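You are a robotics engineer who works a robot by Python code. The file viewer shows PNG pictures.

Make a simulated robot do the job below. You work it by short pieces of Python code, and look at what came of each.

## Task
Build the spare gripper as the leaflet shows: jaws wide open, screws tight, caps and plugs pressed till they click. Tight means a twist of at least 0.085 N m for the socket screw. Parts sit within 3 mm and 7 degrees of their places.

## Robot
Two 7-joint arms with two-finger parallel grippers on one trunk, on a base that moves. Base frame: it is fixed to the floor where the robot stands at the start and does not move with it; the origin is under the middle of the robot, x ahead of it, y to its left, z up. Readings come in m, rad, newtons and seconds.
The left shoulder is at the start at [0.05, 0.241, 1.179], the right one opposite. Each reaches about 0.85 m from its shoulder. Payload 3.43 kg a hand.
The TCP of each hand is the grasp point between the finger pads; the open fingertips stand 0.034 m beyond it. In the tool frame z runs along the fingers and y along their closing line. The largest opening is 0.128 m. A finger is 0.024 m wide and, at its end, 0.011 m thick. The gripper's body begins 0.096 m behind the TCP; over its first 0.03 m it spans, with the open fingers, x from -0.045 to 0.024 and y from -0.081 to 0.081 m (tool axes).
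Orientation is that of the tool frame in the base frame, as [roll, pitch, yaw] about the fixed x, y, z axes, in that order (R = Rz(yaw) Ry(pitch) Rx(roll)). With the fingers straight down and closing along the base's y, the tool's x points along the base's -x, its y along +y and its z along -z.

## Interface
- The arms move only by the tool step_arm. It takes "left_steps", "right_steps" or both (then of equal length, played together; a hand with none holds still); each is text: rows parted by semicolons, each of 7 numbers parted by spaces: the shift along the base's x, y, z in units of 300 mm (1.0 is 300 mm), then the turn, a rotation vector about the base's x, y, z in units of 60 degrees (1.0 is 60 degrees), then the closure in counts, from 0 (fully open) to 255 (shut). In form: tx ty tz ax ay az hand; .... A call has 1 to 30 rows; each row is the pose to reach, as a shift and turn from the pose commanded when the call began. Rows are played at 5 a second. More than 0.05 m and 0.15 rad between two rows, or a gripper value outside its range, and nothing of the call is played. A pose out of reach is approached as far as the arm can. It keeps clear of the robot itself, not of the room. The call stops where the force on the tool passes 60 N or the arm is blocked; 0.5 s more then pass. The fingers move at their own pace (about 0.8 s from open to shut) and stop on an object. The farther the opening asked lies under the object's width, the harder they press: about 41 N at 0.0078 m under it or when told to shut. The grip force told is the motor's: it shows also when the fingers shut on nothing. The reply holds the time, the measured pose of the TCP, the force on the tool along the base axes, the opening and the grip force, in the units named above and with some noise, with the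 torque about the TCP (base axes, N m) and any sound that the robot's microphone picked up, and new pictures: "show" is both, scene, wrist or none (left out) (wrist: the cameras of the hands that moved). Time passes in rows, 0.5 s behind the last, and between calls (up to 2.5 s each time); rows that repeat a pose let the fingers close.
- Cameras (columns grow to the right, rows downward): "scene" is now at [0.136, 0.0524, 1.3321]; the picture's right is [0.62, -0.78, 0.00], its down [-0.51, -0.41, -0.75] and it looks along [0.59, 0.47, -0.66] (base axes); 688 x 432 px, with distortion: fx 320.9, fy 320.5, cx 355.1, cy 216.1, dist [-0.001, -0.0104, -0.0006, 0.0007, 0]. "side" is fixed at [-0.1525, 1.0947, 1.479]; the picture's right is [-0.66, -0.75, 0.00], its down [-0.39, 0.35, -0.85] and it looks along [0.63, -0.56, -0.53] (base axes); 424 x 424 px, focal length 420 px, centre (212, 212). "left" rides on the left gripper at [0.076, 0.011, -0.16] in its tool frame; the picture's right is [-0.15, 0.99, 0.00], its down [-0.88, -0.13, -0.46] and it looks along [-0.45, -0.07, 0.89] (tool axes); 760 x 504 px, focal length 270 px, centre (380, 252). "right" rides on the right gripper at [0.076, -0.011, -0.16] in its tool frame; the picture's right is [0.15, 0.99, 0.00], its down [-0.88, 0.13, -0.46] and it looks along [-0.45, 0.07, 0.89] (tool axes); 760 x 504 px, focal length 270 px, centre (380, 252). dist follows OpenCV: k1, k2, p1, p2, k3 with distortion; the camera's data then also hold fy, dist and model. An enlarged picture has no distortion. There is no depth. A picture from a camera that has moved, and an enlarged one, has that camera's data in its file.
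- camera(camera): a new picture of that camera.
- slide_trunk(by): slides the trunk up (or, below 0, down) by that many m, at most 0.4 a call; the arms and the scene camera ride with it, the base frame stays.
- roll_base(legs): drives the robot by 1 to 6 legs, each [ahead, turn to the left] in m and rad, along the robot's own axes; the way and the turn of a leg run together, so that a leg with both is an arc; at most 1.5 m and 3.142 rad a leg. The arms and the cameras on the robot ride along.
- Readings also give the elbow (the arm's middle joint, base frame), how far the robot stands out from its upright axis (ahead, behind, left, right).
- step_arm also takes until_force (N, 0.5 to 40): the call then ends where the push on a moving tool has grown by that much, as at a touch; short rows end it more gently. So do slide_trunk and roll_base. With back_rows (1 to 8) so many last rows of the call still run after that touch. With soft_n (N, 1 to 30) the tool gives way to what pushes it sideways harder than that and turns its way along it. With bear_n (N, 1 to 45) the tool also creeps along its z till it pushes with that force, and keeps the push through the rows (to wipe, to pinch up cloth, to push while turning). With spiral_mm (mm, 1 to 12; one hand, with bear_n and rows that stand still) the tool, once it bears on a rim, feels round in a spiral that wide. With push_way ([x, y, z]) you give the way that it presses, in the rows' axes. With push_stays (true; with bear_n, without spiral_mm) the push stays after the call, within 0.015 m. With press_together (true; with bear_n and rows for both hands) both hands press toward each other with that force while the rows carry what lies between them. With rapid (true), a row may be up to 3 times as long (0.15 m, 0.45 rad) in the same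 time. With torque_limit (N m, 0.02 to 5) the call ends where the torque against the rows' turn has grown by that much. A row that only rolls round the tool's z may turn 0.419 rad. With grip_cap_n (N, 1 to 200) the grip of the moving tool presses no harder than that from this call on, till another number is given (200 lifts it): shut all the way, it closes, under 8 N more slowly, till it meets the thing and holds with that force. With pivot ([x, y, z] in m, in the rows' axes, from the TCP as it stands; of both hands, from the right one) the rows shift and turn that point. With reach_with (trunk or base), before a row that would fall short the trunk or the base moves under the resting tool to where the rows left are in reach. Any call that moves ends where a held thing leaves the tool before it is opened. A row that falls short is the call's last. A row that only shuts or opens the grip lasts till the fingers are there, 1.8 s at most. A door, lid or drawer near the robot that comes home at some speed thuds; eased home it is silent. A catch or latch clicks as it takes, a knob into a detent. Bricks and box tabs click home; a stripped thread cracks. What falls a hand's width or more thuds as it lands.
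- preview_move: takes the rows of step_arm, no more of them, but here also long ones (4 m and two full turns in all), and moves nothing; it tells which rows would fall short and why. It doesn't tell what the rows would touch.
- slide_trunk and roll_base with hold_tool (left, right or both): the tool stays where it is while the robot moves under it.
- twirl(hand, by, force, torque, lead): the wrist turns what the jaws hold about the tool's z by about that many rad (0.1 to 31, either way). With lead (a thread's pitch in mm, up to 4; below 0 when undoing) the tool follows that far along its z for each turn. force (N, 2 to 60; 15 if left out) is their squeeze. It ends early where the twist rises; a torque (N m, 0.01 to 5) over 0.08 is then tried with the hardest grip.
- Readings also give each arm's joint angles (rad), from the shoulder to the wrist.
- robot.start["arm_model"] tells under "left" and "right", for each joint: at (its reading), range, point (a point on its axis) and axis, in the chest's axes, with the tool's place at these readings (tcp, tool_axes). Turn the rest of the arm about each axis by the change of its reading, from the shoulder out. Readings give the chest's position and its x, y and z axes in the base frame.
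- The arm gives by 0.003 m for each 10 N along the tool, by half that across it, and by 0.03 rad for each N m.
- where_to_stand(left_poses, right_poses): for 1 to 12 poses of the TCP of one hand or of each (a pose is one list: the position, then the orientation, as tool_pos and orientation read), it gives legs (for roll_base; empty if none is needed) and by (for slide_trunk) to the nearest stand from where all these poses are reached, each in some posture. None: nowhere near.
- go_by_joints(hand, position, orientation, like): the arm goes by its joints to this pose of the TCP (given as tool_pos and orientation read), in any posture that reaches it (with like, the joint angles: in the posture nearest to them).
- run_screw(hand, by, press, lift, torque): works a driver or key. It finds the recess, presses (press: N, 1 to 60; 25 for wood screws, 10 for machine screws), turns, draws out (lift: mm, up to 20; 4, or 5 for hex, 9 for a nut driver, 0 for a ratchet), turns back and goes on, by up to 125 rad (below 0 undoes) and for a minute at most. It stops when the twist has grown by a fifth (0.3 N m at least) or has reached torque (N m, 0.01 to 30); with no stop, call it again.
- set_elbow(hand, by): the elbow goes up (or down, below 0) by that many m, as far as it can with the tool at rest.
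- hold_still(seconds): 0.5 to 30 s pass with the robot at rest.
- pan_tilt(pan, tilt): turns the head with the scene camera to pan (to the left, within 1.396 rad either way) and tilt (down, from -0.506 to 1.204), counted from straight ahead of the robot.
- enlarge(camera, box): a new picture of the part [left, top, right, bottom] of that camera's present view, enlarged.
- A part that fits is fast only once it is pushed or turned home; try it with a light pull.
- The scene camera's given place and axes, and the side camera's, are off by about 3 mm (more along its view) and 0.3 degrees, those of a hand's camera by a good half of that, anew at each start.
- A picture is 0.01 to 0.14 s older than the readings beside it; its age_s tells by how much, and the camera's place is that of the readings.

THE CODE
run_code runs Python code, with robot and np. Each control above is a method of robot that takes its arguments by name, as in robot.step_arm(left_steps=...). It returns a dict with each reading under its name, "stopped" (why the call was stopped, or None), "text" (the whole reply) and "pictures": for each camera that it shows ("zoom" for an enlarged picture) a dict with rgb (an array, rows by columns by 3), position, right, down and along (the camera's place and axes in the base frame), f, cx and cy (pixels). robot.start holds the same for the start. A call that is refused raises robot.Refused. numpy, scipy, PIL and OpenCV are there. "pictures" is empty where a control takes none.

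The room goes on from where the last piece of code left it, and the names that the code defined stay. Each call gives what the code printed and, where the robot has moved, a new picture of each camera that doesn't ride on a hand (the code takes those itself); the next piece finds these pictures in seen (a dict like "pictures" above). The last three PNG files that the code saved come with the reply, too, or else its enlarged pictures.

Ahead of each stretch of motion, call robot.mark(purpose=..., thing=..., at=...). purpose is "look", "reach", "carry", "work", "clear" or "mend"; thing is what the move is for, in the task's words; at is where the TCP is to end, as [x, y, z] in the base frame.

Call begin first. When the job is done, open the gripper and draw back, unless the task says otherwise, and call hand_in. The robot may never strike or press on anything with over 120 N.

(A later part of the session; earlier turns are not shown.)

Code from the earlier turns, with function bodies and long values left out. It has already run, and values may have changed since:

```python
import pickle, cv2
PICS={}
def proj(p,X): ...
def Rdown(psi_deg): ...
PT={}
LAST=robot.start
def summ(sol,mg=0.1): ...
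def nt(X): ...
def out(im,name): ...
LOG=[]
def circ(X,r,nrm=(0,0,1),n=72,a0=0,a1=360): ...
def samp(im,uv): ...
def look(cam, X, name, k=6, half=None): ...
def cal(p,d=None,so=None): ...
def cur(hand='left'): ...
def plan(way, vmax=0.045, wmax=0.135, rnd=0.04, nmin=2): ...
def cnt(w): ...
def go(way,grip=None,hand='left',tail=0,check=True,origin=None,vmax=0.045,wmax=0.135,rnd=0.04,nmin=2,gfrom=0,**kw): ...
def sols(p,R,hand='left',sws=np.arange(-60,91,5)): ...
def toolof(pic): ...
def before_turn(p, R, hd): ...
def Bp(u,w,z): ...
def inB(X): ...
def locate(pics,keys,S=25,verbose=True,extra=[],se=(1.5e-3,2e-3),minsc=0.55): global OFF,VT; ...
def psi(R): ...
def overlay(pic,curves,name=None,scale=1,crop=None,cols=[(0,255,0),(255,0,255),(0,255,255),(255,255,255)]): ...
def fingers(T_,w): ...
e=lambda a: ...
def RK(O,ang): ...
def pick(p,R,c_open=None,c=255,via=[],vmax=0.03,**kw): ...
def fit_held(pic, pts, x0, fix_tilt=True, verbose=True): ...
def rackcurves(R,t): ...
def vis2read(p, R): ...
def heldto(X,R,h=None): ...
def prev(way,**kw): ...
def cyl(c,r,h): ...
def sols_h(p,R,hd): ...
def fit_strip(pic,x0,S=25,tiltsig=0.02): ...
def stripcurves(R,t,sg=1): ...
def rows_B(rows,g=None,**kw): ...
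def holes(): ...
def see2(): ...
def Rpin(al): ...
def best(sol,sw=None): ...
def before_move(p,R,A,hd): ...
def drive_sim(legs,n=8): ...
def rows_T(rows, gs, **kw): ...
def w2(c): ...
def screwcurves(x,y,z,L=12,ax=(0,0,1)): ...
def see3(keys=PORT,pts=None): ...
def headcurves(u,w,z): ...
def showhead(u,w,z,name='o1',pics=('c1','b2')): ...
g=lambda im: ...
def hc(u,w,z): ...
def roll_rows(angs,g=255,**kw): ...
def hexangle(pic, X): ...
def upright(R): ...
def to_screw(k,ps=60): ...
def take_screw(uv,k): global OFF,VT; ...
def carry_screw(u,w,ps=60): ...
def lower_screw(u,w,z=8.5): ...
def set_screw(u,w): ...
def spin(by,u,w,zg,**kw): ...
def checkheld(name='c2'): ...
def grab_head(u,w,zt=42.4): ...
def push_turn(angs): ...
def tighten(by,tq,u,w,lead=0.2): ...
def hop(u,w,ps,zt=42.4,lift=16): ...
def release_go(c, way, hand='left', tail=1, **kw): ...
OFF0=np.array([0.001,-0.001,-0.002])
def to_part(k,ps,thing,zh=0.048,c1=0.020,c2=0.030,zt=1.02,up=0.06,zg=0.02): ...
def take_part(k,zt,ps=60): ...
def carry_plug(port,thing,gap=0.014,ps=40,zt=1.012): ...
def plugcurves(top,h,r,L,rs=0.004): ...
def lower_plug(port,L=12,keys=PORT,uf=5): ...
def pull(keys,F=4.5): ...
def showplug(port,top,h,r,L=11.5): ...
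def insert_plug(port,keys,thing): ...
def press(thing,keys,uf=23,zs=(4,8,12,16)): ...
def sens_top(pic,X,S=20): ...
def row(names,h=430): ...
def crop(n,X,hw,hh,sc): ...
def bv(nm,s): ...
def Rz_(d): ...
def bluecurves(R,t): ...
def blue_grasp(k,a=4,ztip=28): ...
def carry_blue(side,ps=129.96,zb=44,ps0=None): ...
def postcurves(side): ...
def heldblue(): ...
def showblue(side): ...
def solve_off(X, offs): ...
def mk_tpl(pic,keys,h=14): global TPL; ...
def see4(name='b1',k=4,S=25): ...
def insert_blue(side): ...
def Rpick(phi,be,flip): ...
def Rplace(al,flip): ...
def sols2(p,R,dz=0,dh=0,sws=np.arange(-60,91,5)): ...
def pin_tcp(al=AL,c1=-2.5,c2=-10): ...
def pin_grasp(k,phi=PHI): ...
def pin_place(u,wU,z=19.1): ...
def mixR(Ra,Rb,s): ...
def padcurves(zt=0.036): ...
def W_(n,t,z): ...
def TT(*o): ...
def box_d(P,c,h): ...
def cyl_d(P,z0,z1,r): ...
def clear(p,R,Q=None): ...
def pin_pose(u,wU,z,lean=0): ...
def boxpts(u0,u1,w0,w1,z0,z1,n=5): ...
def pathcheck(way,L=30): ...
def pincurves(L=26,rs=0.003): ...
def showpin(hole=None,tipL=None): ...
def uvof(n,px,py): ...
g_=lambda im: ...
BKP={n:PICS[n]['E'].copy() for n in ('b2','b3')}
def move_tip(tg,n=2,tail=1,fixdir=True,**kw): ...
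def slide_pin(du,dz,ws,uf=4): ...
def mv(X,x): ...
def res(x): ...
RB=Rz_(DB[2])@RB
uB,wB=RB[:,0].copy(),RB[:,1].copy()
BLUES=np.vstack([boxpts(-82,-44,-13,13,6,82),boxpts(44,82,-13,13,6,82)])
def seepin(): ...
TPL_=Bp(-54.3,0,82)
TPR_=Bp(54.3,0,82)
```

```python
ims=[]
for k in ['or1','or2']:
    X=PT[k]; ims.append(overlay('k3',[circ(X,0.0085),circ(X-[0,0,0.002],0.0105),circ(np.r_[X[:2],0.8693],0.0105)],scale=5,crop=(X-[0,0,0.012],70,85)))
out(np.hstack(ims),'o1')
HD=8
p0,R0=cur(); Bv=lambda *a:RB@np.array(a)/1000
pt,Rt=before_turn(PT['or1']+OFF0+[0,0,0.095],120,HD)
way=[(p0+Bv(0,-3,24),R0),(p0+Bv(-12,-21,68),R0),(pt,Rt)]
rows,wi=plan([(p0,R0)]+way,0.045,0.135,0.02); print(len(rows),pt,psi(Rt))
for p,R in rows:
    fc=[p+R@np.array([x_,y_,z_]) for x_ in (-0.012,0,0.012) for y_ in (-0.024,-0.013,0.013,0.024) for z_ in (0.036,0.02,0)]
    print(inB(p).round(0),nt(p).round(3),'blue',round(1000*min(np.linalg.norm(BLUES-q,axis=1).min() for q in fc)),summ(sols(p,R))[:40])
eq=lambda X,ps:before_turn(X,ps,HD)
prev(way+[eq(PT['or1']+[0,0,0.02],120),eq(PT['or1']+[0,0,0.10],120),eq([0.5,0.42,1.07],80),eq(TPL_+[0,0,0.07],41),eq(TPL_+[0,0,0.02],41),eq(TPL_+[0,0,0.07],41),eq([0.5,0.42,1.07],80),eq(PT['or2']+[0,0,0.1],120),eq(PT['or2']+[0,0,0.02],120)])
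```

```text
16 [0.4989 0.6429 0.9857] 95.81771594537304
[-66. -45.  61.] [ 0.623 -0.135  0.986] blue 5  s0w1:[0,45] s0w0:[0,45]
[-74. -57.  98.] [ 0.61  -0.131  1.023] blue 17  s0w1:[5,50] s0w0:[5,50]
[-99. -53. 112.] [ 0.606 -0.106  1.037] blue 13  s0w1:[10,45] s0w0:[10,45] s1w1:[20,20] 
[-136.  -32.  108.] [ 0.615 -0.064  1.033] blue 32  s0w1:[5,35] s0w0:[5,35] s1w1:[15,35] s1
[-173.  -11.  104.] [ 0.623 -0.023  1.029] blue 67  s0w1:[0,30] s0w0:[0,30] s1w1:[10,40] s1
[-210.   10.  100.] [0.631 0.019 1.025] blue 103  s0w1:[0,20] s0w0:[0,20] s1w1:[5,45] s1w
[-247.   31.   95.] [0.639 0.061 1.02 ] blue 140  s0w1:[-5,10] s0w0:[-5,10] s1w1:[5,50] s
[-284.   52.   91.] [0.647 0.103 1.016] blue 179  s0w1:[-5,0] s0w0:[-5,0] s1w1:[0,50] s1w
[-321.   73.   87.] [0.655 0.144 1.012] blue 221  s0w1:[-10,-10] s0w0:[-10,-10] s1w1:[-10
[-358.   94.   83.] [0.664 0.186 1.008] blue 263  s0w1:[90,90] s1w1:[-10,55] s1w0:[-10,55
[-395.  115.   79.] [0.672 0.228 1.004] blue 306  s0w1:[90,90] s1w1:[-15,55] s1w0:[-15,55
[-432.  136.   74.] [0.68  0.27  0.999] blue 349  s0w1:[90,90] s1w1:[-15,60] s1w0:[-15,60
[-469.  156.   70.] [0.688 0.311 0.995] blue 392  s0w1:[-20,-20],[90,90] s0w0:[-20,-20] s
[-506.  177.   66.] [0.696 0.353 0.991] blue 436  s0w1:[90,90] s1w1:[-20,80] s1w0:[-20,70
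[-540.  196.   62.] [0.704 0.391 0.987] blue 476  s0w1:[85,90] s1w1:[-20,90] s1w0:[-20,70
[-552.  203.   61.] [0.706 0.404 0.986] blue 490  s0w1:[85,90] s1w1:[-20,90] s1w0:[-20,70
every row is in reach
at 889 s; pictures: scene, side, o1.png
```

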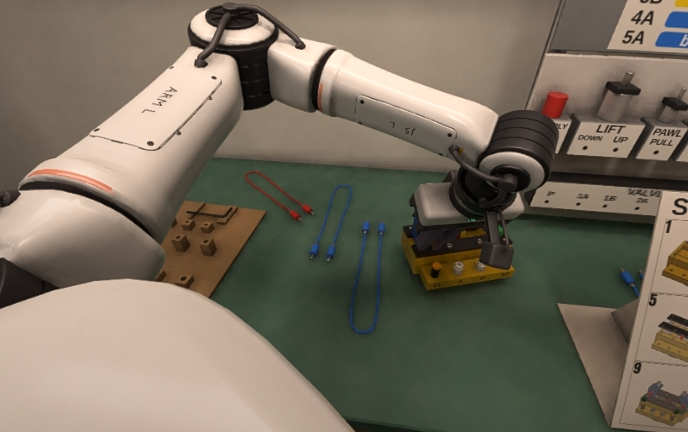

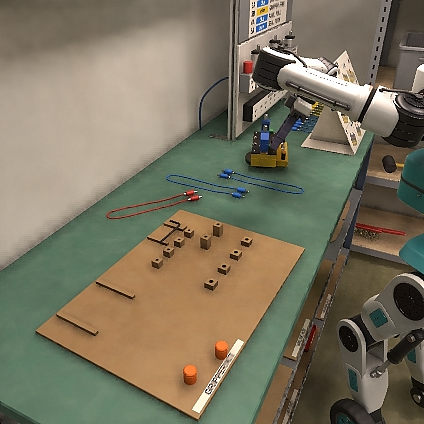

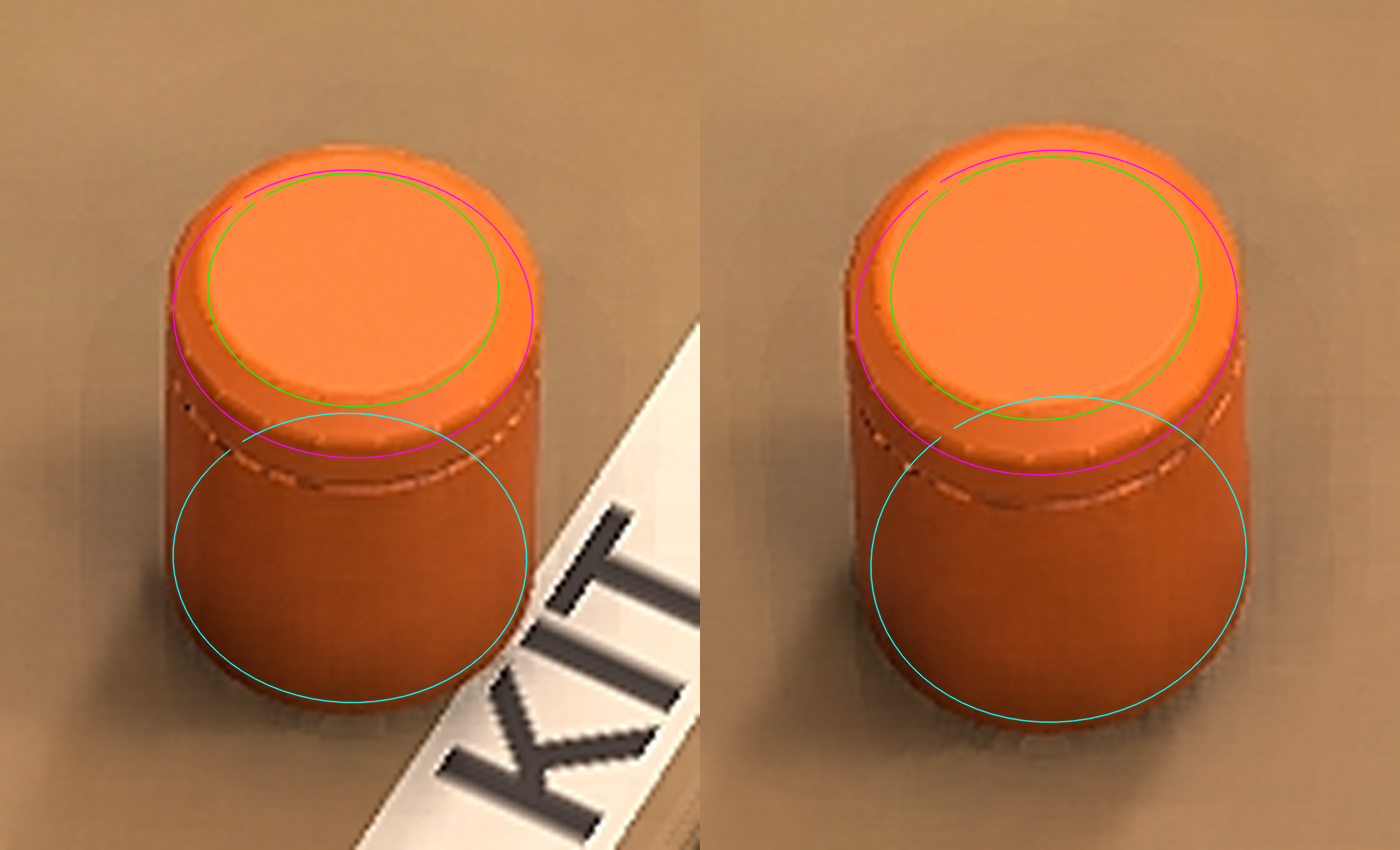

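```python
seenp=set()
for l in LOG:
    p=np.array(l['left_tool_pos'])
    if p[1]>0.45:
        key=tuple(np.round(p[:2],2))
        if key in seenp: continue
        seenp.add(key); print(l['t'],p,np.round(l['left_joint angles'],2),l['left_elbow'],np.round(l['robot x, y, heading'],3),l['chest position'][2])
for k in ('or1','or2'):
  for ps in (100,130,160):
    print(k,ps); prev(way[:2]+[([0.5,0.42,1.03],70),(PT[k]+[0,0,0.10],ps),(PT[k]+[0,0,0.02],ps),(PT[k]+[0,0,0.10],ps),([0.5,0.42,1.07],70),(TPL_+[0,0,0.07],41),(TPR_+[0,0,0.07],41)])
```

```text
9.9 [0.1233 0.5285 1.207 ] [ 0.22  2.23  0.53  2.14 -0.6   1.74 -2.37] [-0.1519, 0.6291, 1.3769] [0.002 0.173 0.38 ] 1.1791
16.7 [0.2741 0.7171 0.9839] [ 1.8   1.21 -1.72  1.69 -1.48  1.62 -1.21] [-0.0246, 0.727, 1.2047] [0.002 0.173 0.38 ] 1.1769
20.6 [0.2922 0.8084 1.0094] [ 1.83  1.09 -1.74  1.26 -1.48  1.67 -1.3 ] [0.0064, 0.7216, 1.2163] [0.002 0.173 0.38 ] 1.177
38.5 [0.308  0.5918 1.0099] [ 1.8   1.04 -1.64  1.9  -1.42  1.66 -1.96] [0.0389, 0.7173, 1.2175] [0.006 0.176 0.352] 1.1776
43.7 [0.3036 0.8552 1.0242] [ 1.8   1.05 -1.66  1.   -1.54  1.72 -1.52] [0.0346, 0.7168, 1.216] [0.005 0.176 0.352] 1.1771
59.6 [0.2958 0.8069 1.0215] [ 1.77  1.21 -1.59  1.32 -1.55  1.75 -2.44] [0.0117, 0.7293, 1.2004] [0.004 0.174 0.315] 1.1776
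61.7 [0.295  0.8048 0.9195] [ 1.57  1.24 -1.63  1.37 -1.56  1.5  -2.42] [0.0049, 0.7275, 1.1735] [0.004 0.174 0.315] 1.1776
64.4 [0.3285 0.7452 1.025 ] [ 1.75  1.14 -1.55  1.44 -1.52  1.76 -1.35] [0.0312, 0.7253, 1.2026] [0.004 0.174 0.315] 1.1767
80.1 [0.6008 0.5342 0.9533] [ 1.49  2.15 -1.51  1.61 -1.52  1.57 -2.51] [0.3122, 0.5984, 1.1936] [ 0.001  0.173 -0.813] 1.1763
81.8 [0.599  0.535  0.9054] [ 1.49  2.15 -1.65  1.62 -1.53  1.43 -2.5 ] [0.3095, 0.6021, 1.1825] [ 0.001  0.173 -0.813] 1.1731
112.8 [0.7403 0.5284 1.0155] [ 1.4   1.58 -1.04  0.78 -1.83  1.83 -1.85] [0.4543, 0.5038, 1.1803] [ 0.001  0.173 -0.814] 1.1756
115.0 [0.4197 0.8787 1.0148] [ 1.4   1.57 -1.04  0.78 -1.84  1.83 -1.85] [0.199, 0.6967, 1.1833] [ 0.005  0.175 -0.223] 1.1756
117.3 [0.4216 0.8743 0.9088] [ 1.14  1.64 -1.33  0.88 -1.43  1.44 -1.78] [0.1736, 0.7022, 1.1823] [ 0.005  0.175 -0.221] 1.1756
120.5 [0.6446 0.4781 1.0195] [ 1.5   0.85 -1.13  1.05 -1.82  1.88  0.01] [0.365, 0.5641, 1.1725] [ 0.005  0.175 -0.221] 1.1758
133.3 [0.7087 0.6095 1.0018] [ 1.26  1.6  -0.96  0.71 -1.79  1.77  1.34] [0.4196, 0.5418, 1.1806] [ 0.007  0.177 -0.742] 1.1758
135.2 [0.4963 0.8406 1.0023] [ 1.25  1.6  -0.96  0.72 -1.79  1.77  1.34] [0.2562, 0.6684, 1.1849] [ 0.005  0.172 -0.356] 1.1758
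137.4 [0.4899 0.8439 0.9069] [ 1.04  1.64 -1.29  0.74 -1.37  1.43  1.36] [0.2453, 0.6747, 1.1833] [ 0.005  0.172 -0.356] 1.1758
151.3 [0.6283 0.5053 1.0161] [ 1.41  1.9  -1.24  1.52 -1.52  1.75 -2.06] [0.3478, 0.5932, 1.1965] [ 0.004  0.176 -0.741] 1.177
156.4 [0.5057 0.5804 1.0159] [ 1.4   1.9  -1.24  1.52 -1.52  1.75 -2.06] [0.2156, 0.5374, 1.1972] [ 0.091  0.011 -0.281] 1.1776
157.7 [0.525  0.5646 0.9186] [ 1.31  1.86 -1.47  1.55 -1.5   1.42 -2.03] [0.2283, 0.5381, 1.1986] [ 0.092  0.011 -0.281] 1.1777
159.3 [0.5252 0.5667 0.9194] [ 1.31  1.86 -1.47  1.55 -1.5   1.42 -2.03] [0.2283, 0.5381, 1.1986] [ 0.092  0.011 -0.281] 1.1776
302.1 [0.5096 0.6082 0.9573] [ 1.45  1.88 -1.45  1.43 -1.53  1.58 -2.27] [0.2145, 0.5408, 1.1876] [ 0.092  0.011 -0.281] 1.1772
423.3 [0.4964 0.6516 0.9548] [ 1.5   1.88 -1.49  1.27 -1.55  1.59 -2.42] [0.2183, 0.5401, 1.1843] [ 0.092  0.011 -0.281] 1.1774
546.0 [0.4828 0.6981 0.955 ] [ 1.39  1.85 -1.42  1.07 -1.52  1.58 -2.59] [0.23, 0.5378, 1.1884] [ 0.092  0.011 -0.281] 1.1742
547.9 [0.4805 0.6915 0.9204] [ 1.38  1.86 -1.54  1.12 -1.46  1.46 -2.56] [0.2231, 0.5375, 1.1881] [ 0.092  0.011 -0.281] 1.1742
764.7 [0.404  0.4822 0.9503] [ 1.46  2.24 -1.49  2.15 -1.51  1.53 -1.92] [0.1074, 0.5208, 1.1967] [ 0.092  0.011 -0.281] 1.1775
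781.0 [0.3874 0.5417 0.9545] [ 1.46  2.31 -1.49  2.   -1.5   1.54 -2.13] [0.0875, 0.513, 1.1964] [ 0.092  0.011 -0.281] 1.1753
782.7 [0.3836 0.5368 0.9217] [ 1.46  2.31 -1.6   2.03 -1.56  1.43 -2.09] [0.0895, 0.5134, 1.1956] [ 0.092  0.011 -0.281] 1.1753
796.0 [0.365  0.5934 0.9592] [ 1.42  2.36 -1.48  1.85 -1.47  1.52 -2.32] [0.0792, 0.5071, 1.2065] [ 0.092  0.011 -0.281] 1.1732
797.8 [0.3682 0.5946 0.9222] [ 1.43  2.34 -1.58  1.85 -1.52  1.43 -2.29] [0.0796, 0.5099, 1.199] [ 0.092  0.011 -0.281] 1.1691
813.5 [0.3465 0.6485 0.9594] [ 1.51  2.34 -1.52  1.64 -1.53  1.58 -2.44] [0.08, 0.5105, 1.1897] [ 0.092  0.011 -0.281] 1.1789
830.0 [0.4416 0.6081 0.9758] [ 1.4   2.11 -1.39  1.63 -1.48  1.59 -0.16] [0.1492, 0.5328, 1.2017] [ 0.092  0.011 -0.281] 1.1745
843.8 [0.5508 0.5202 0.9681] [ 1.56  1.77 -1.47  1.61 -1.57  1.66 -2.59] [0.2487, 0.534, 1.1771] [ 0.092  0.011 -0.281] 1.1751
857.9 [0.4458 0.5907 0.9542] [ 2.02  2.21 -1.87  1.03 -0.76  1.7  -1.72] [0.1342, 0.5179, 1.093] [ 0.092  0.011 -0.281] 1.1705
859.7 [0.4445 0.5852 0.9293] [ 2.05  2.23 -1.94  1.05 -0.77  1.66 -1.76] [0.132, 0.5179, 1.0841] [ 0.092  0.011 -0.281] 1.1705
861.0 [0.4435 0.584  0.9717] [ 1.98  2.24 -1.81  1.11 -0.77  1.69 -1.67] [0.1254, 0.5177, 1.0979] [ 0.092  0.011 -0.281] 1.1721
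878.8 [0.4649 0.5297 0.9547] [ 2.12  2.31 -1.88  1.34 -0.86  1.61 -1.57] [0.1144, 0.5065, 1.0674] [ 0.092  0.011 -0.281] 1.1738
880.6 [0.4657 0.5302 0.9298] [ 2.16  2.31 -1.94  1.29 -0.89  1.6  -1.62] [0.1191, 0.507, 1.0598] [ 0.092  0.011 -0.281] 1.1726
or1 100
every row is in reach
or1 130
every row is in reach
or1 160
every row is in reach
or2 100
every row is in reach
or2 130
every row is in reach
or2 160
every row is in reach
at 889 s; pictures: scene, side
```

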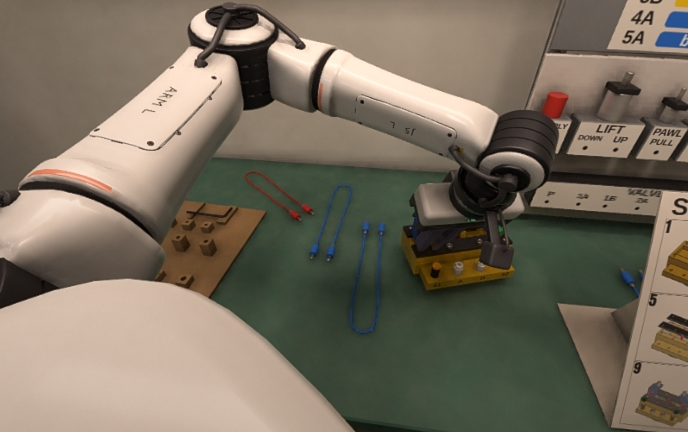

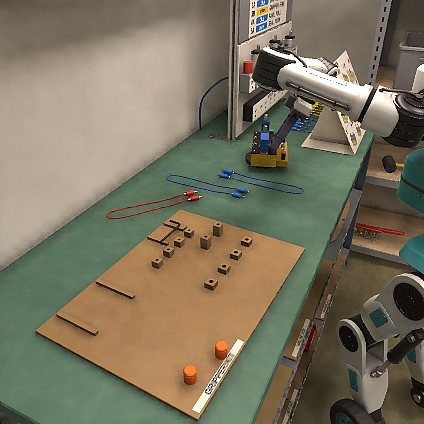

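```python
for k in ('or1','or2'): PT[k][2]=0.894
p0,R0=cur(); X=PT['or1']+OFF0
robot.mark(purpose='reach',thing='orange cap',at=[float(v) for v in PT['or1']+[0,0,0.021]])
way=[(p0+Bv(0,-3,24),R0),(p0+Bv(-10,-26,70),R0),([0.50,0.43,1.02],75),([X[0]+0.02,X[1]-0.02,0.995],130),(X+[0,0,0.054],130)]
rows,wi=plan([(p0,R0)]+[(np.array(a),Rdown(b) if np.isscalar(b) else b) for a,b in way],0.045,0.135,0.03); print(len(rows))
for p,R in rows[:6]:
    fc=[p+R@np.array([x_,y_,z_]) for x_ in (-0.012,0,0.012) for y_ in (-0.024,-0.013,0.013,0.024) for z_ in (0.036,0.02,0)]
    d=min(np.linalg.norm(BLUES-q,axis=1).min() for q in fc); print(inB(p).round(0),round(1000*d)); assert d>0.004
release_go(cnt(0.026),way,rnd=0.03,grip2=cnt(0.040),gfrom=2.5)
look('left',PT['or1'],'c1',k=4); look('side',PT['or1']+[0,0,0.01],'c3',k=6)
look('side',Bp(-30,0,45),'b3',k=6)
```

```text
22
[-67. -46.  62.] 6
[-73. -59.  97.] 19
[-97. -60. 115.] 21
[-136.  -44.  113.] 33
[-176.  -27.  110.] 71
[-215.  -10.  107.] 108
t 894.3 stop: None | L [0.2043 0.7547 0.9469] psi -229.96 z [-0.007  0.001 -1.   ] F [0.4, -0.1, 0.2] T [-0.02, -0.02, 0.01] w 0.0401 g 0.0 q [1.548, 2.44, -1.541, 1.192, -1.567, 1.597, -1.838]
    left joints allow a turn about the tool's z of : [1.047, -4.887]
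at 894 s; pictures: scene, side, c1.png, c3.png, b3.png
```

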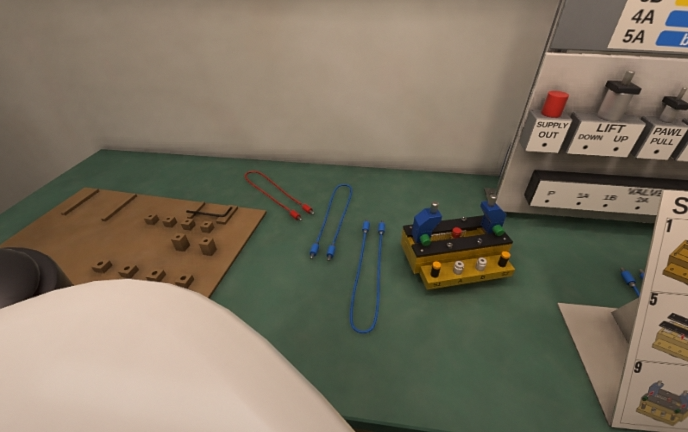

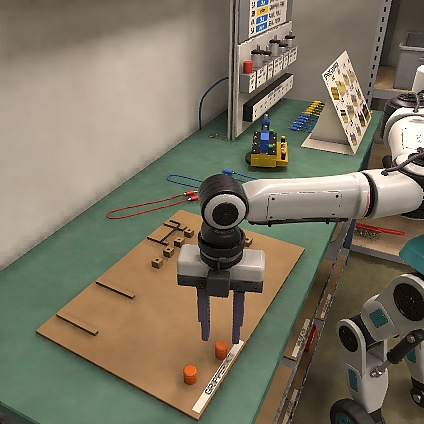

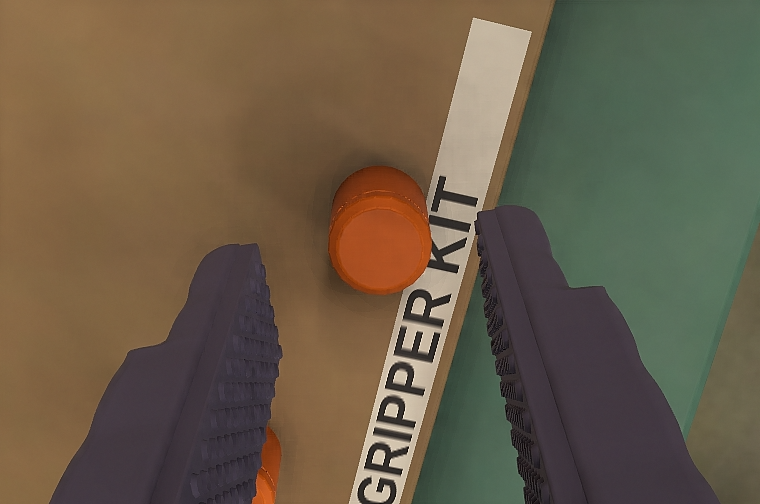

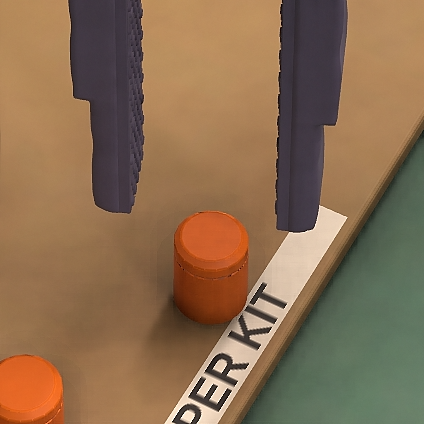

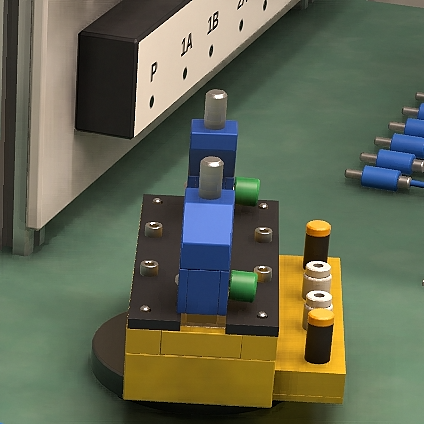

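```python
def capcurves(X,H=0.0247,r=0.011,ax=np.array([0,0,1.])):
    return [circ(X,r-0.002,ax),circ(X-0.002*ax,r,ax),circ(X-H*ax,r,ax)]
def orange(im):
    im=im.astype(np.float32)+8; return np.log(im[...,0]/im[...,1])
def fitcap(pic,X0,z=None,H=0.0247,r=0.011,free=False,sel=None):
    p=cal(pic); g=cv2.GaussianBlur(orange(p['rgb']),(0,0),0.8)
    def hull(X,r,H):
        uv=proj(p,np.vstack(capcurves(X,H,r))); h=cv2.convexHull(uv.astype(np.float32))[:,0].astype(float)
        h=np.vstack([h,h[:1]]); s=np.r_[0,np.cumsum(np.linalg.norm(np.diff(h,axis=0),axis=1))]; t=np.linspace(0,s[-1],120,endpoint=False)
        q=np.stack([np.interp(t,s,h[:,0]),np.interp(t,s,h[:,1])],1); tg=np.roll(q,-1,0)-np.roll(q,1,0); n=np.stack([tg[:,1],-tg[:,0]],1); n/=np.linalg.norm(n,axis=1)[:,None]; n*=np.sign(((q-q.mean(0))*n).sum(1))[:,None]
        return q,n
    from scipy.optimize import minimize
    def sc(x,d):
        q,n=hull(X0+np.r_[x[:2],0]/1000,r+(x[2]/1000 if free else 0),H); v=samp(g,q-d*n)-samp(g,q+d*n); return -np.clip(v,-0.2,0.7).mean()
    x=np.zeros(3)
    for d in (10,4,1.5): x=minimize(sc,x,args=(d,),method='Nelder-Mead',options=dict(initial_simplex=x+np.vstack([np.zeros(3),np.eye(3)*d*0.15]),xatol=0.01)).x
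    print(pic,'shift',x.round(2),'score',round(-sc(x,1.5),2)); return X0+np.r_[x[:2],0]/1000
PICS['c1'].pop('E',None); VT=toolof('c1'); OFF=cur()[0]-VT[0]; print('OFF',OFF*1000,VT[1][:,2])
X1=fitcap('c1',PT['or1'],free=True); X3=fitcap('c3',PT['or1'],free=True)
print(X1,X3,'in tool',VT[1].T@(X1-VT[0])*1000)
a=overlay('c1',capcurves(X1),scale=5,crop=(X1-[0,0,0.01],75,85)); b=overlay('c3',capcurves(X3),scale=5,crop=(X3-[0,0,0.012],70,85))
out(np.hstack([a,b]),'o1')
look('scene',[Bp(-90,-50,0),Bp(90,-50,0),Bp(-60,0,90),Bp(60,0,90)],'b2',k=6)
locate('b2',['pA','pB'],S=20)
def pincurves(u,w,z=82.5,r=6): return [circ(Bp(u,w,z),r/1000-0.002),circ(Bp(u,w,z-2),r/1000),circ(Bp(u,w,62.5),r/1000)]
for n in ('b2','b3'): PICS[n]['E']=BKP[n]
ims=[overlay(n,pincurves(s*54.3,0),scale=5,crop=(Bp(s*54.3,0,68),45,60)) for n in ('b2','b3') for s in (-1,1)]
out(np.hstack(ims),'o2')
```

```text
OFF [ 0.4582 -0.8883 -0.5714] [-0.0061 -0.0027 -1.    ]
c1 shift [-0.14 -0.56 -0.05] score 0.41
c3 shift [-0.12  0.07  0.06] score 0.38
[0.203  0.7548 0.894 ] [0.203  0.7554 0.894 ] in tool [ 0.1548  0.8385 53.4777]
locate scene ['pA', 'pB'] rms 0.04 max 0.06 E [-0.9  0.   0.5  0.  -1.2 -0. ]
at 894 s; pictures: o1.png, b2.png, o2.png
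```

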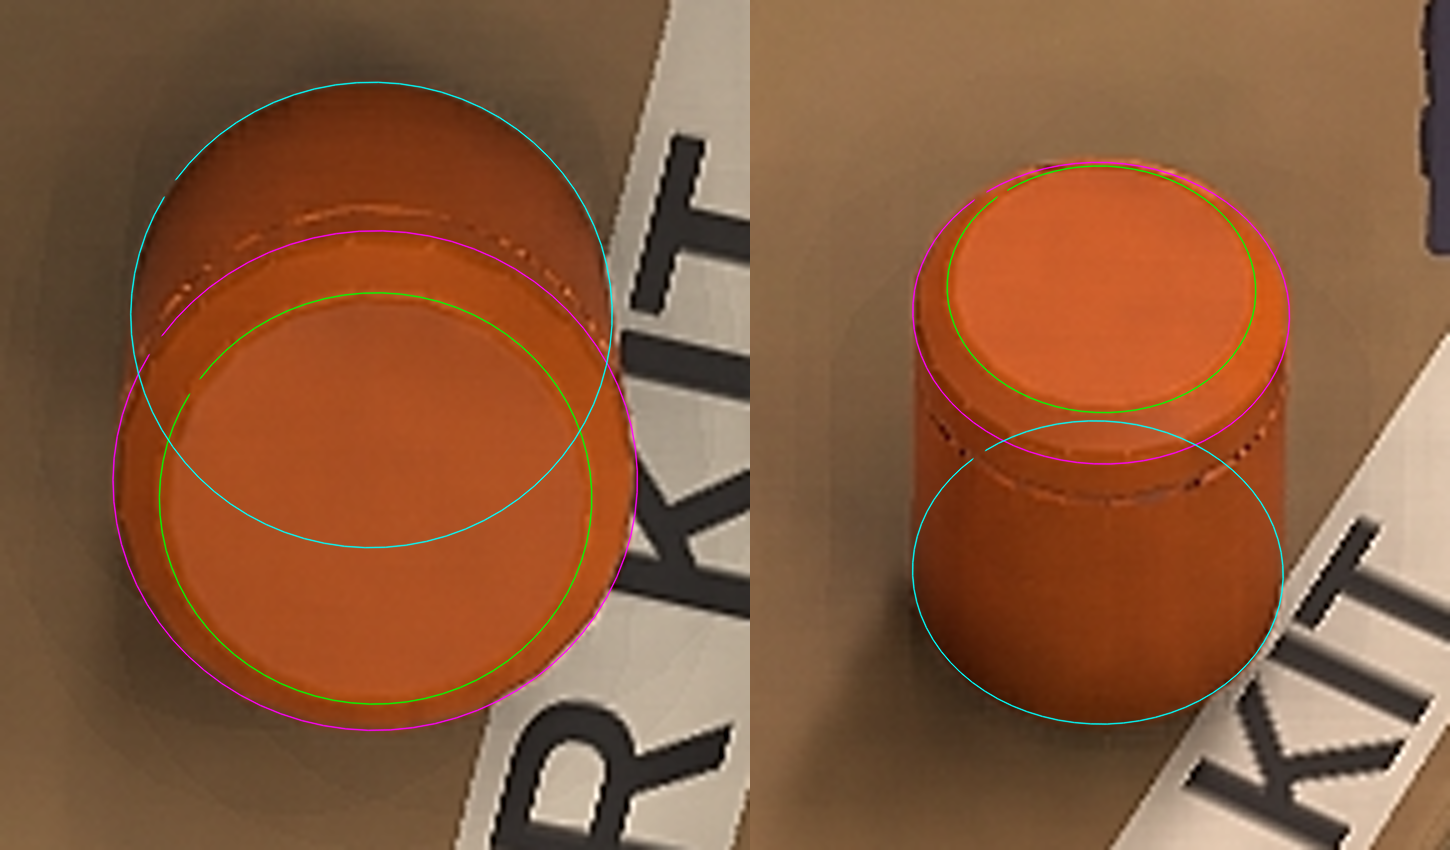

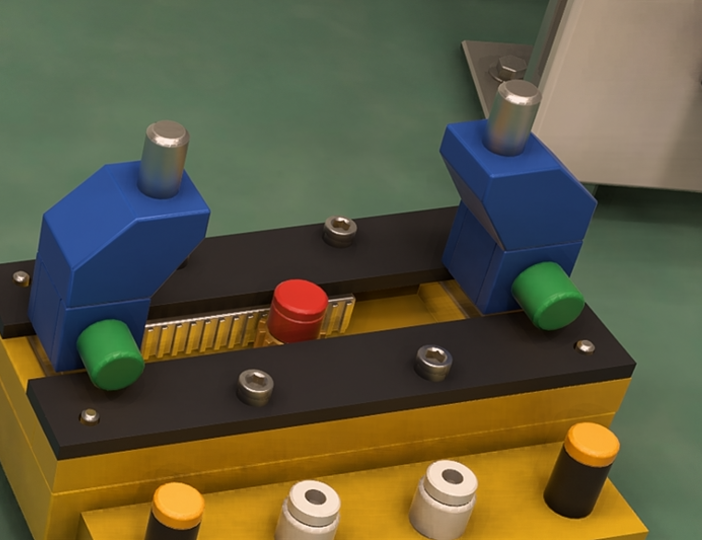

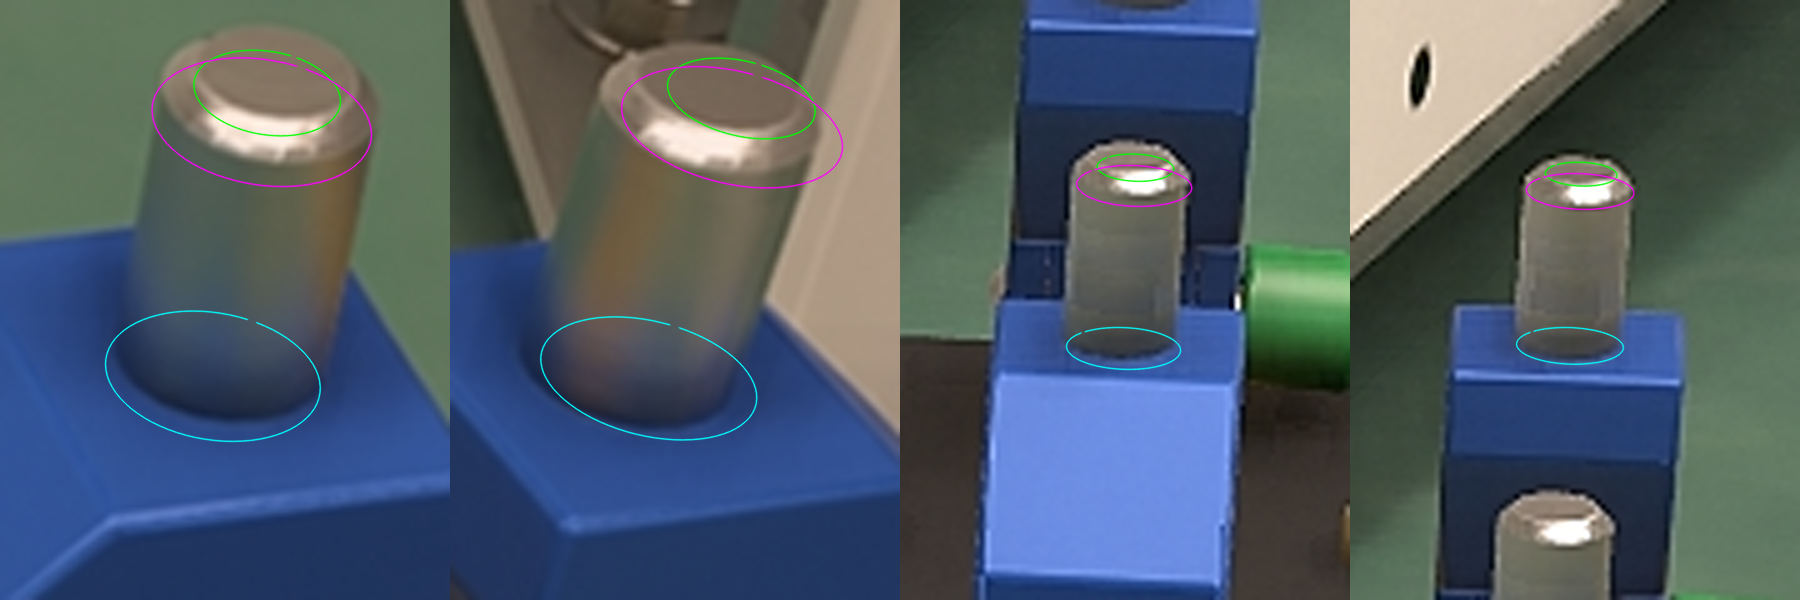

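```python
TP={}
for s,o2,o3 in ((-1,(0.8,-4),(-0.8,-1.4)),(1,(-4.2,-1.8),(-0.6,-0.8))):
    d,f=solve_off(Bp(s*54.3,0,82.5),[('b2',*o2,0.5),('b3',*o3,0.5)]); TP[s]=np.array([s*54.3,0,82.5])+d; print(s,TP[s].round(2),f.round(1))
PT['or1']=X1
p,R=vis2read(X1+[0,0,0.021],130); pick(p,R,vmax=0.016)
look('left',PT['or1'],'c1',k=4); look('side',PT['or1'],'c3',k=6)
VT=toolof('c1'); OFF=cur()[0]-VT[0]; print('OFF',OFF*1000,VT[1][:,2],VT[0])
Xa=fitcap('c1',PT['or1']); Xb=fitcap('c3',PT['or1'])
print('in tool',VT[1].T@(Xa-VT[0])*1000,VT[1].T@(Xb-VT[0])*1000)
out(np.hstack([overlay('c1',capcurves(Xa),scale=5,crop=(Xa-[0,0,0.01],85,95)),overlay('c3',capcurves(Xb),scale=5,crop=(Xb-[0,0,0.008],80,95))]),'o1')
```

```text
-1 [-53.98   0.58  83.34] [-0.1  0.5 -0.4 -0.8]
1 [52.94  0.26 83.2 ] [ 0.1 -0.4  0.3  0.7]
t 896.3 stop: None | L [0.2026 0.7543 0.915 ] psi -230.02 z [-0.004  0.001 -1.   ] F [0.0, -0.6, -0.2] T [0.0, 0.02, -0.01] w 0.0212 g 40.8 q [1.6, 2.45, -1.625, 1.201, -1.583, 1.527, -1.838]
    left_mean force : [0.12, 0.12, 0.04]
    right_mean force : [-0.05, 0.14, -0.18]
    left joints allow a turn about the tool's z of : [1.047, -4.887]
OFF [-0.2074 -0.3866 -1.3935] [-0.0005  0.0011 -1.    ] [0.2028 0.7547 0.9164]
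c1 shift [-0.02 -0.01  0.26] score 0.33
c3 shift [-0.19  0.24 -0.95] score 0.32
in tool [ 0.0515 -0.1557 22.3935] [-0.2517 -0.191  22.3939]
at 896 s; pictures: scene, side, c1.png, c3.png, o1.png
```

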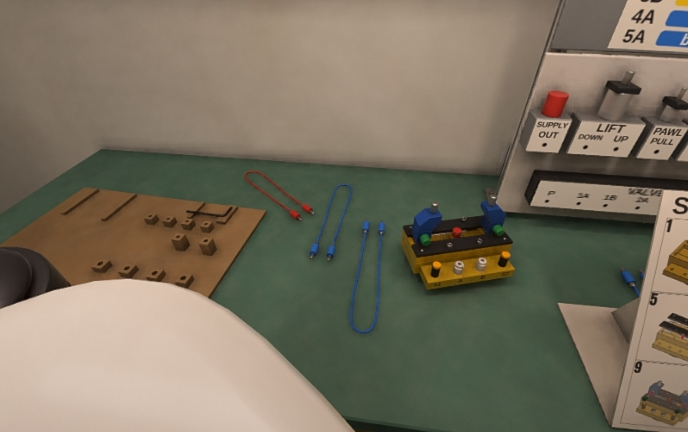

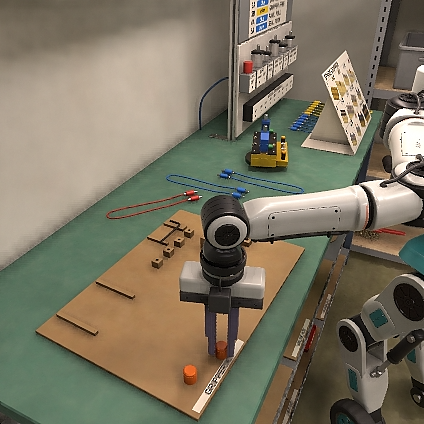

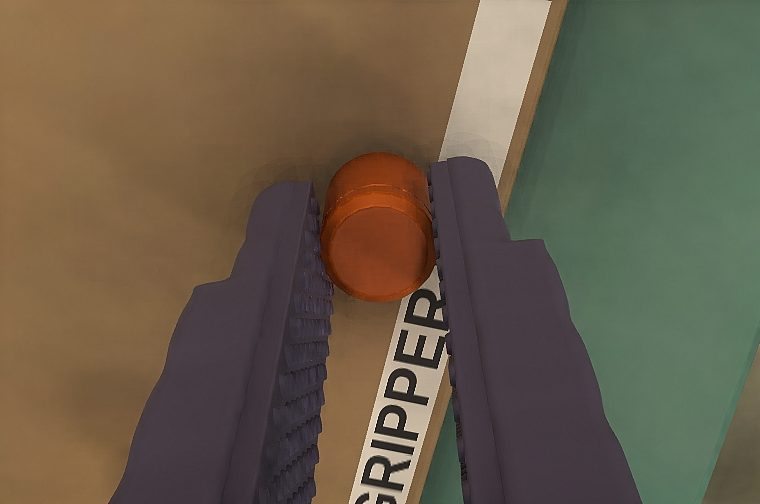

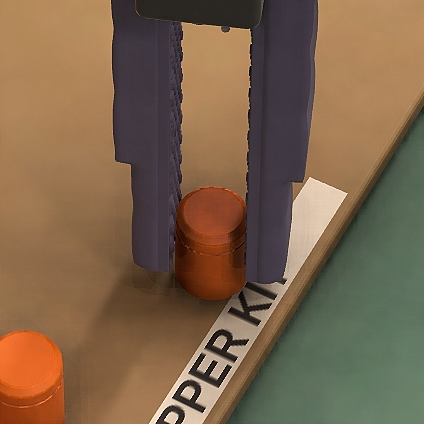

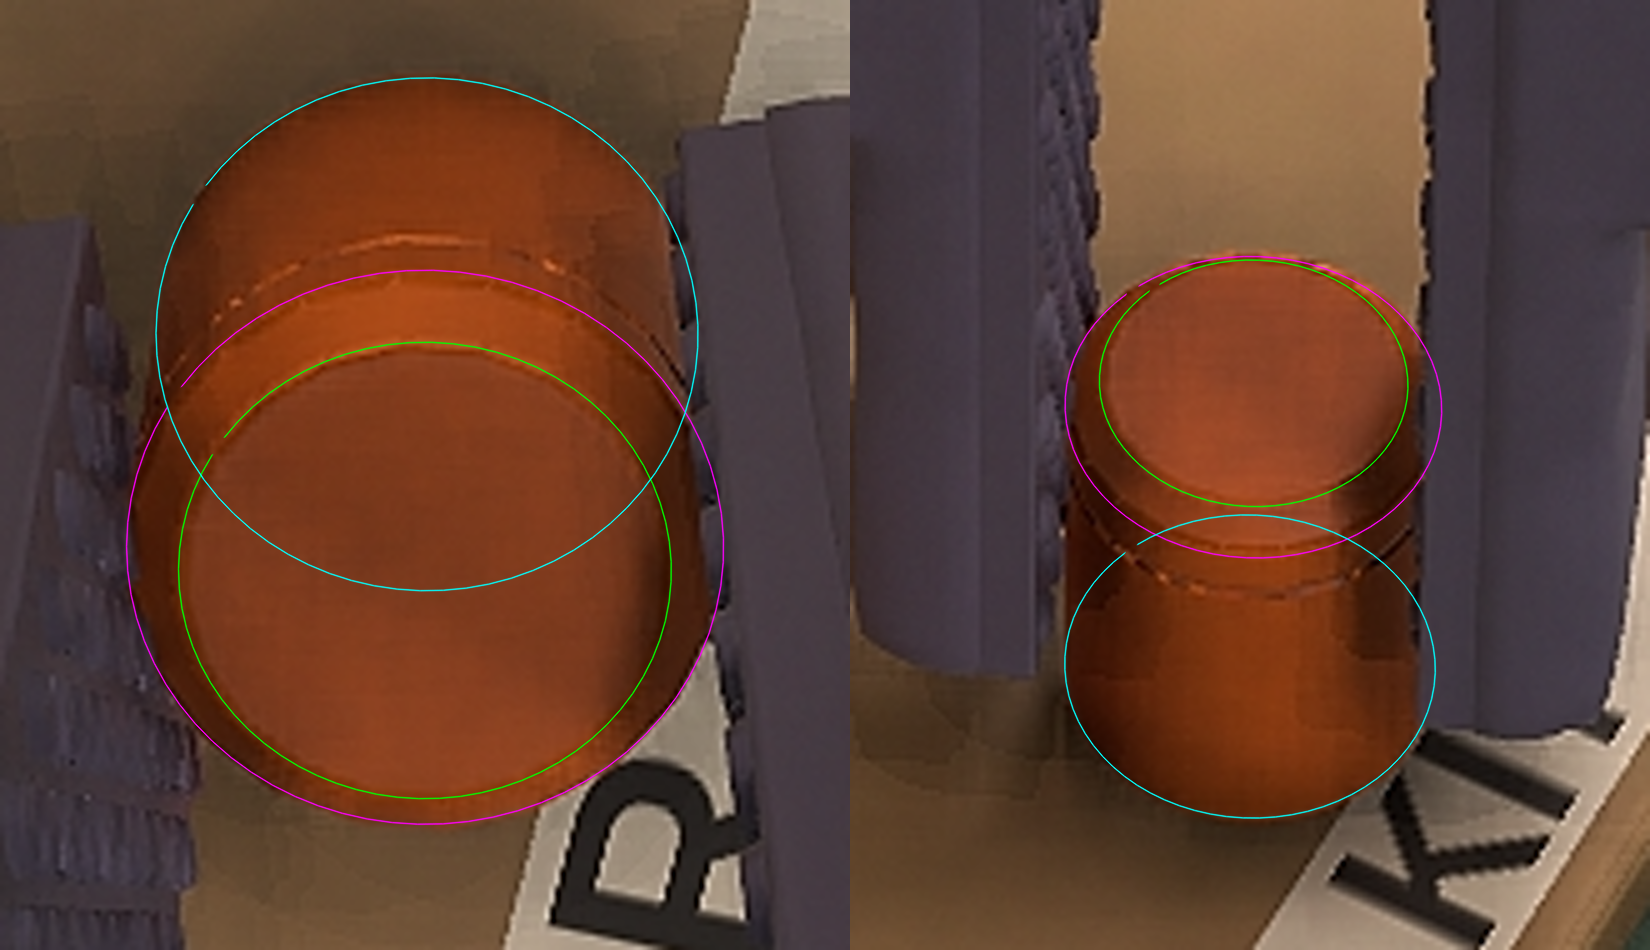

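```python
held=np.array([0.0,-0.00016,0.0471])
p0=cur()[0]; tg=Bp(*TP[1])+[0,0,0.0471]+OFF0
print({k:round(v*1000) for k,v in clear(tg-[0,0,0.02],Rdown(41)).items()},{k:round(v*1000) for k,v in clear(tg+[0,0,0.03],Rdown(41)).items()})
robot.mark(purpose='carry',thing='orange cap',at=[float(v) for v in tg-[0,0,0.02]])
go([(p0+[0,0,0.055],None),([0.50,0.43,1.06],80),(Bp(-70,0,165),45),(tg+[0,0,0.032]-0.01*uB,41),(tg+[0,0,0.012],41)],rnd=0.025,tail=1)
def seecap(s,keys=['pA','pB'],k=4):
    X=Bp(*TP[s])
    look('left',[PT['pA'],PT['pB'],X,cur()[0]+[0,0,-0.03]],'b1',k=k); locate('b1',keys,S=25,verbose=False)
    look('side',X+[0,0,0.003],'b3'); look('scene',X-[0,0,0.005],'b2')
    for n in ('b2','b3'): PICS[n]['E']=BKP[n]
    showcap(s)
def showcap(s):
    X=Bp(*TP[s]); B=VT[0]+VT[1]@held; ax=-VT[1][:,2]
    cv_=[circ(B,0.011,ax),circ(X,0.004),circ(X-[0,0,0.020],0.006),circ(B+0.0247*ax,0.009,ax)]
    out(np.hstack([overlay('b1',cv_,scale=4,crop=(X,80,100)),overlay('b2',cv_,scale=4,crop=(X,70,100)),overlay('b3',cv_,scale=8,crop=(X,35,50))]),'o1')
    print('cap bottom',inB(B).round(2),'pin',TP[s].round(2),'z',(RB.T@VT[1][:,2]).round(4),'read',inB(cur()[0]).round(1))
seecap(1)
```

```text
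{'body': 148, 'flange': 157, 'wrist': 172, 'cam': 125} {'body': 157, 'flange': 182, 'wrist': 205, 'cam': 157}
t 901.8 stop: None | L [0.7395 0.0511 1.0641] psi 41.34 z [ 0.002 -0.005 -1.   ] F [-0.5, -0.2, -0.1] T [0.06, -0.02, -0.01] w 0.0205 g 40.9 q [1.792, 0.367, -1.569, 0.813, -1.47, 1.766, -1.679]
    left joints allow a turn about the tool's z of : [1.222, -4.712]
cap bottom [53.02 -1.5  93.97] pin [52.94  0.26 83.2 ] z [ 0.0035 -0.0059 -1.    ] read [ 53.6  -1.2 139.1]
at 902 s; pictures: scene, side, b3.png, b2.png, o1.png
```

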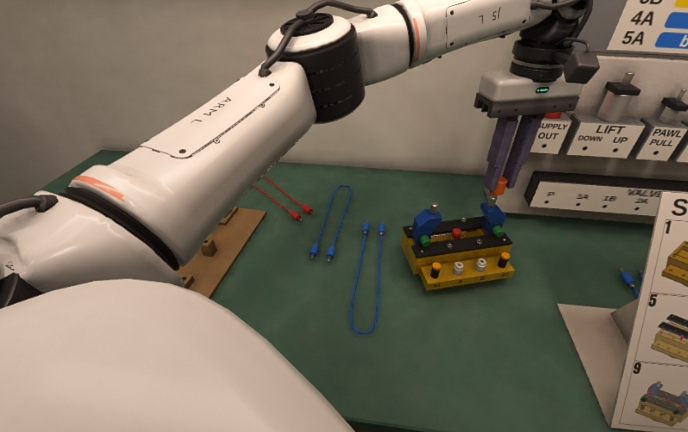

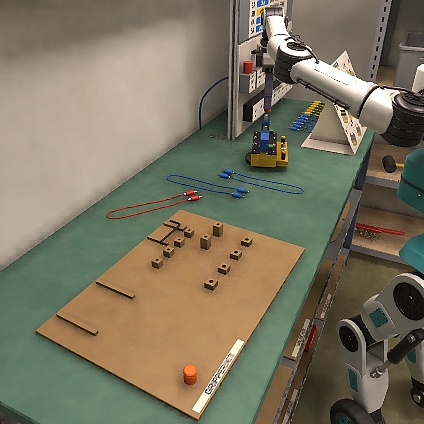

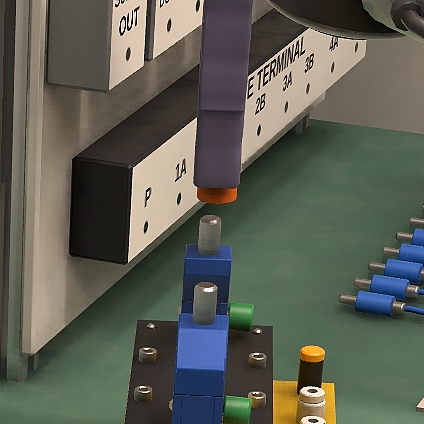

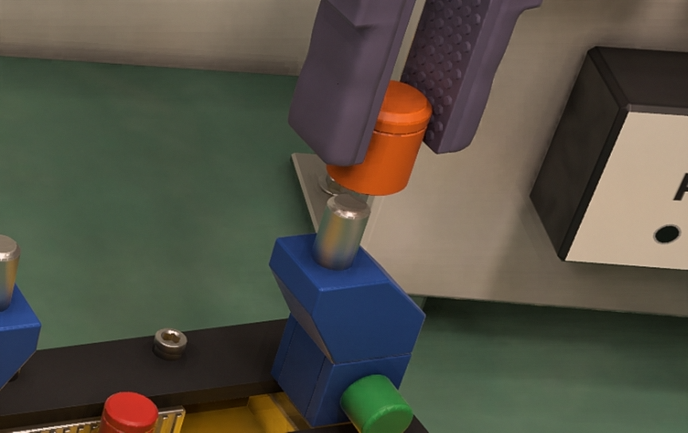

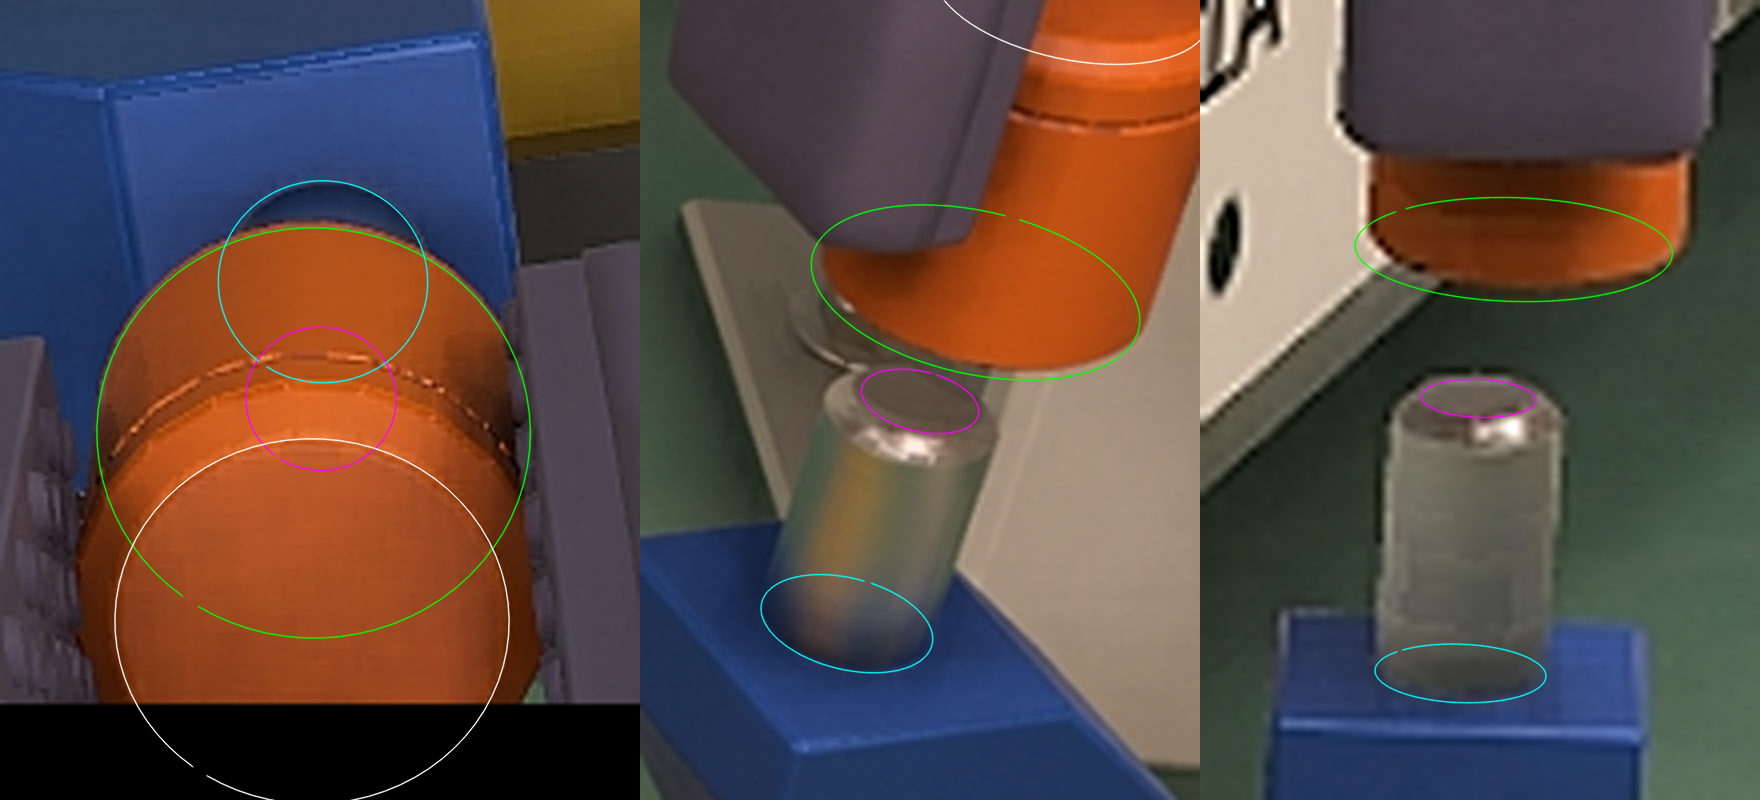

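```python
B=VT[0]+VT[1]@held
d,f=solve_off(B,[('b2',1.5,-2.2,0.5),('b3',1.9,-1.9,0.5)]); cb=inB(B)+d; print(cb.round(2),f.round(1))
dl=TP[1]+[0.1,0,3]-cb; dl[1]-=0.2; print(dl)
rows_B([dl*[1,1,0.6],dl,dl]); seecap(1)
```

```text
[52.53 -2.42 95.37] [-0.   0.2 -0.2 -0.4]
[ 0.5154  2.4818 -9.1683]
t 902.4 stop: None | L [0.743  0.052  1.0549] psi 41.34 z [ 0.002 -0.005 -1.   ] F [-0.2, -0.6, -0.1] T [0.01, 0.03, -0.03] w 0.0205 g 40.7 q [1.777, 0.37, -1.573, 0.815, -1.475, 1.751, -1.682]
    left joints allow a turn about the tool's z of : [1.222, -4.712]
cap bottom [53.41  1.21 84.38] pin [52.94  0.26 83.2 ] z [ 0.0045 -0.0063 -1.    ] read [ 55.2   2.  129.9]
at 902 s; pictures: scene, side, b3.png, b2.png, o1.png
```

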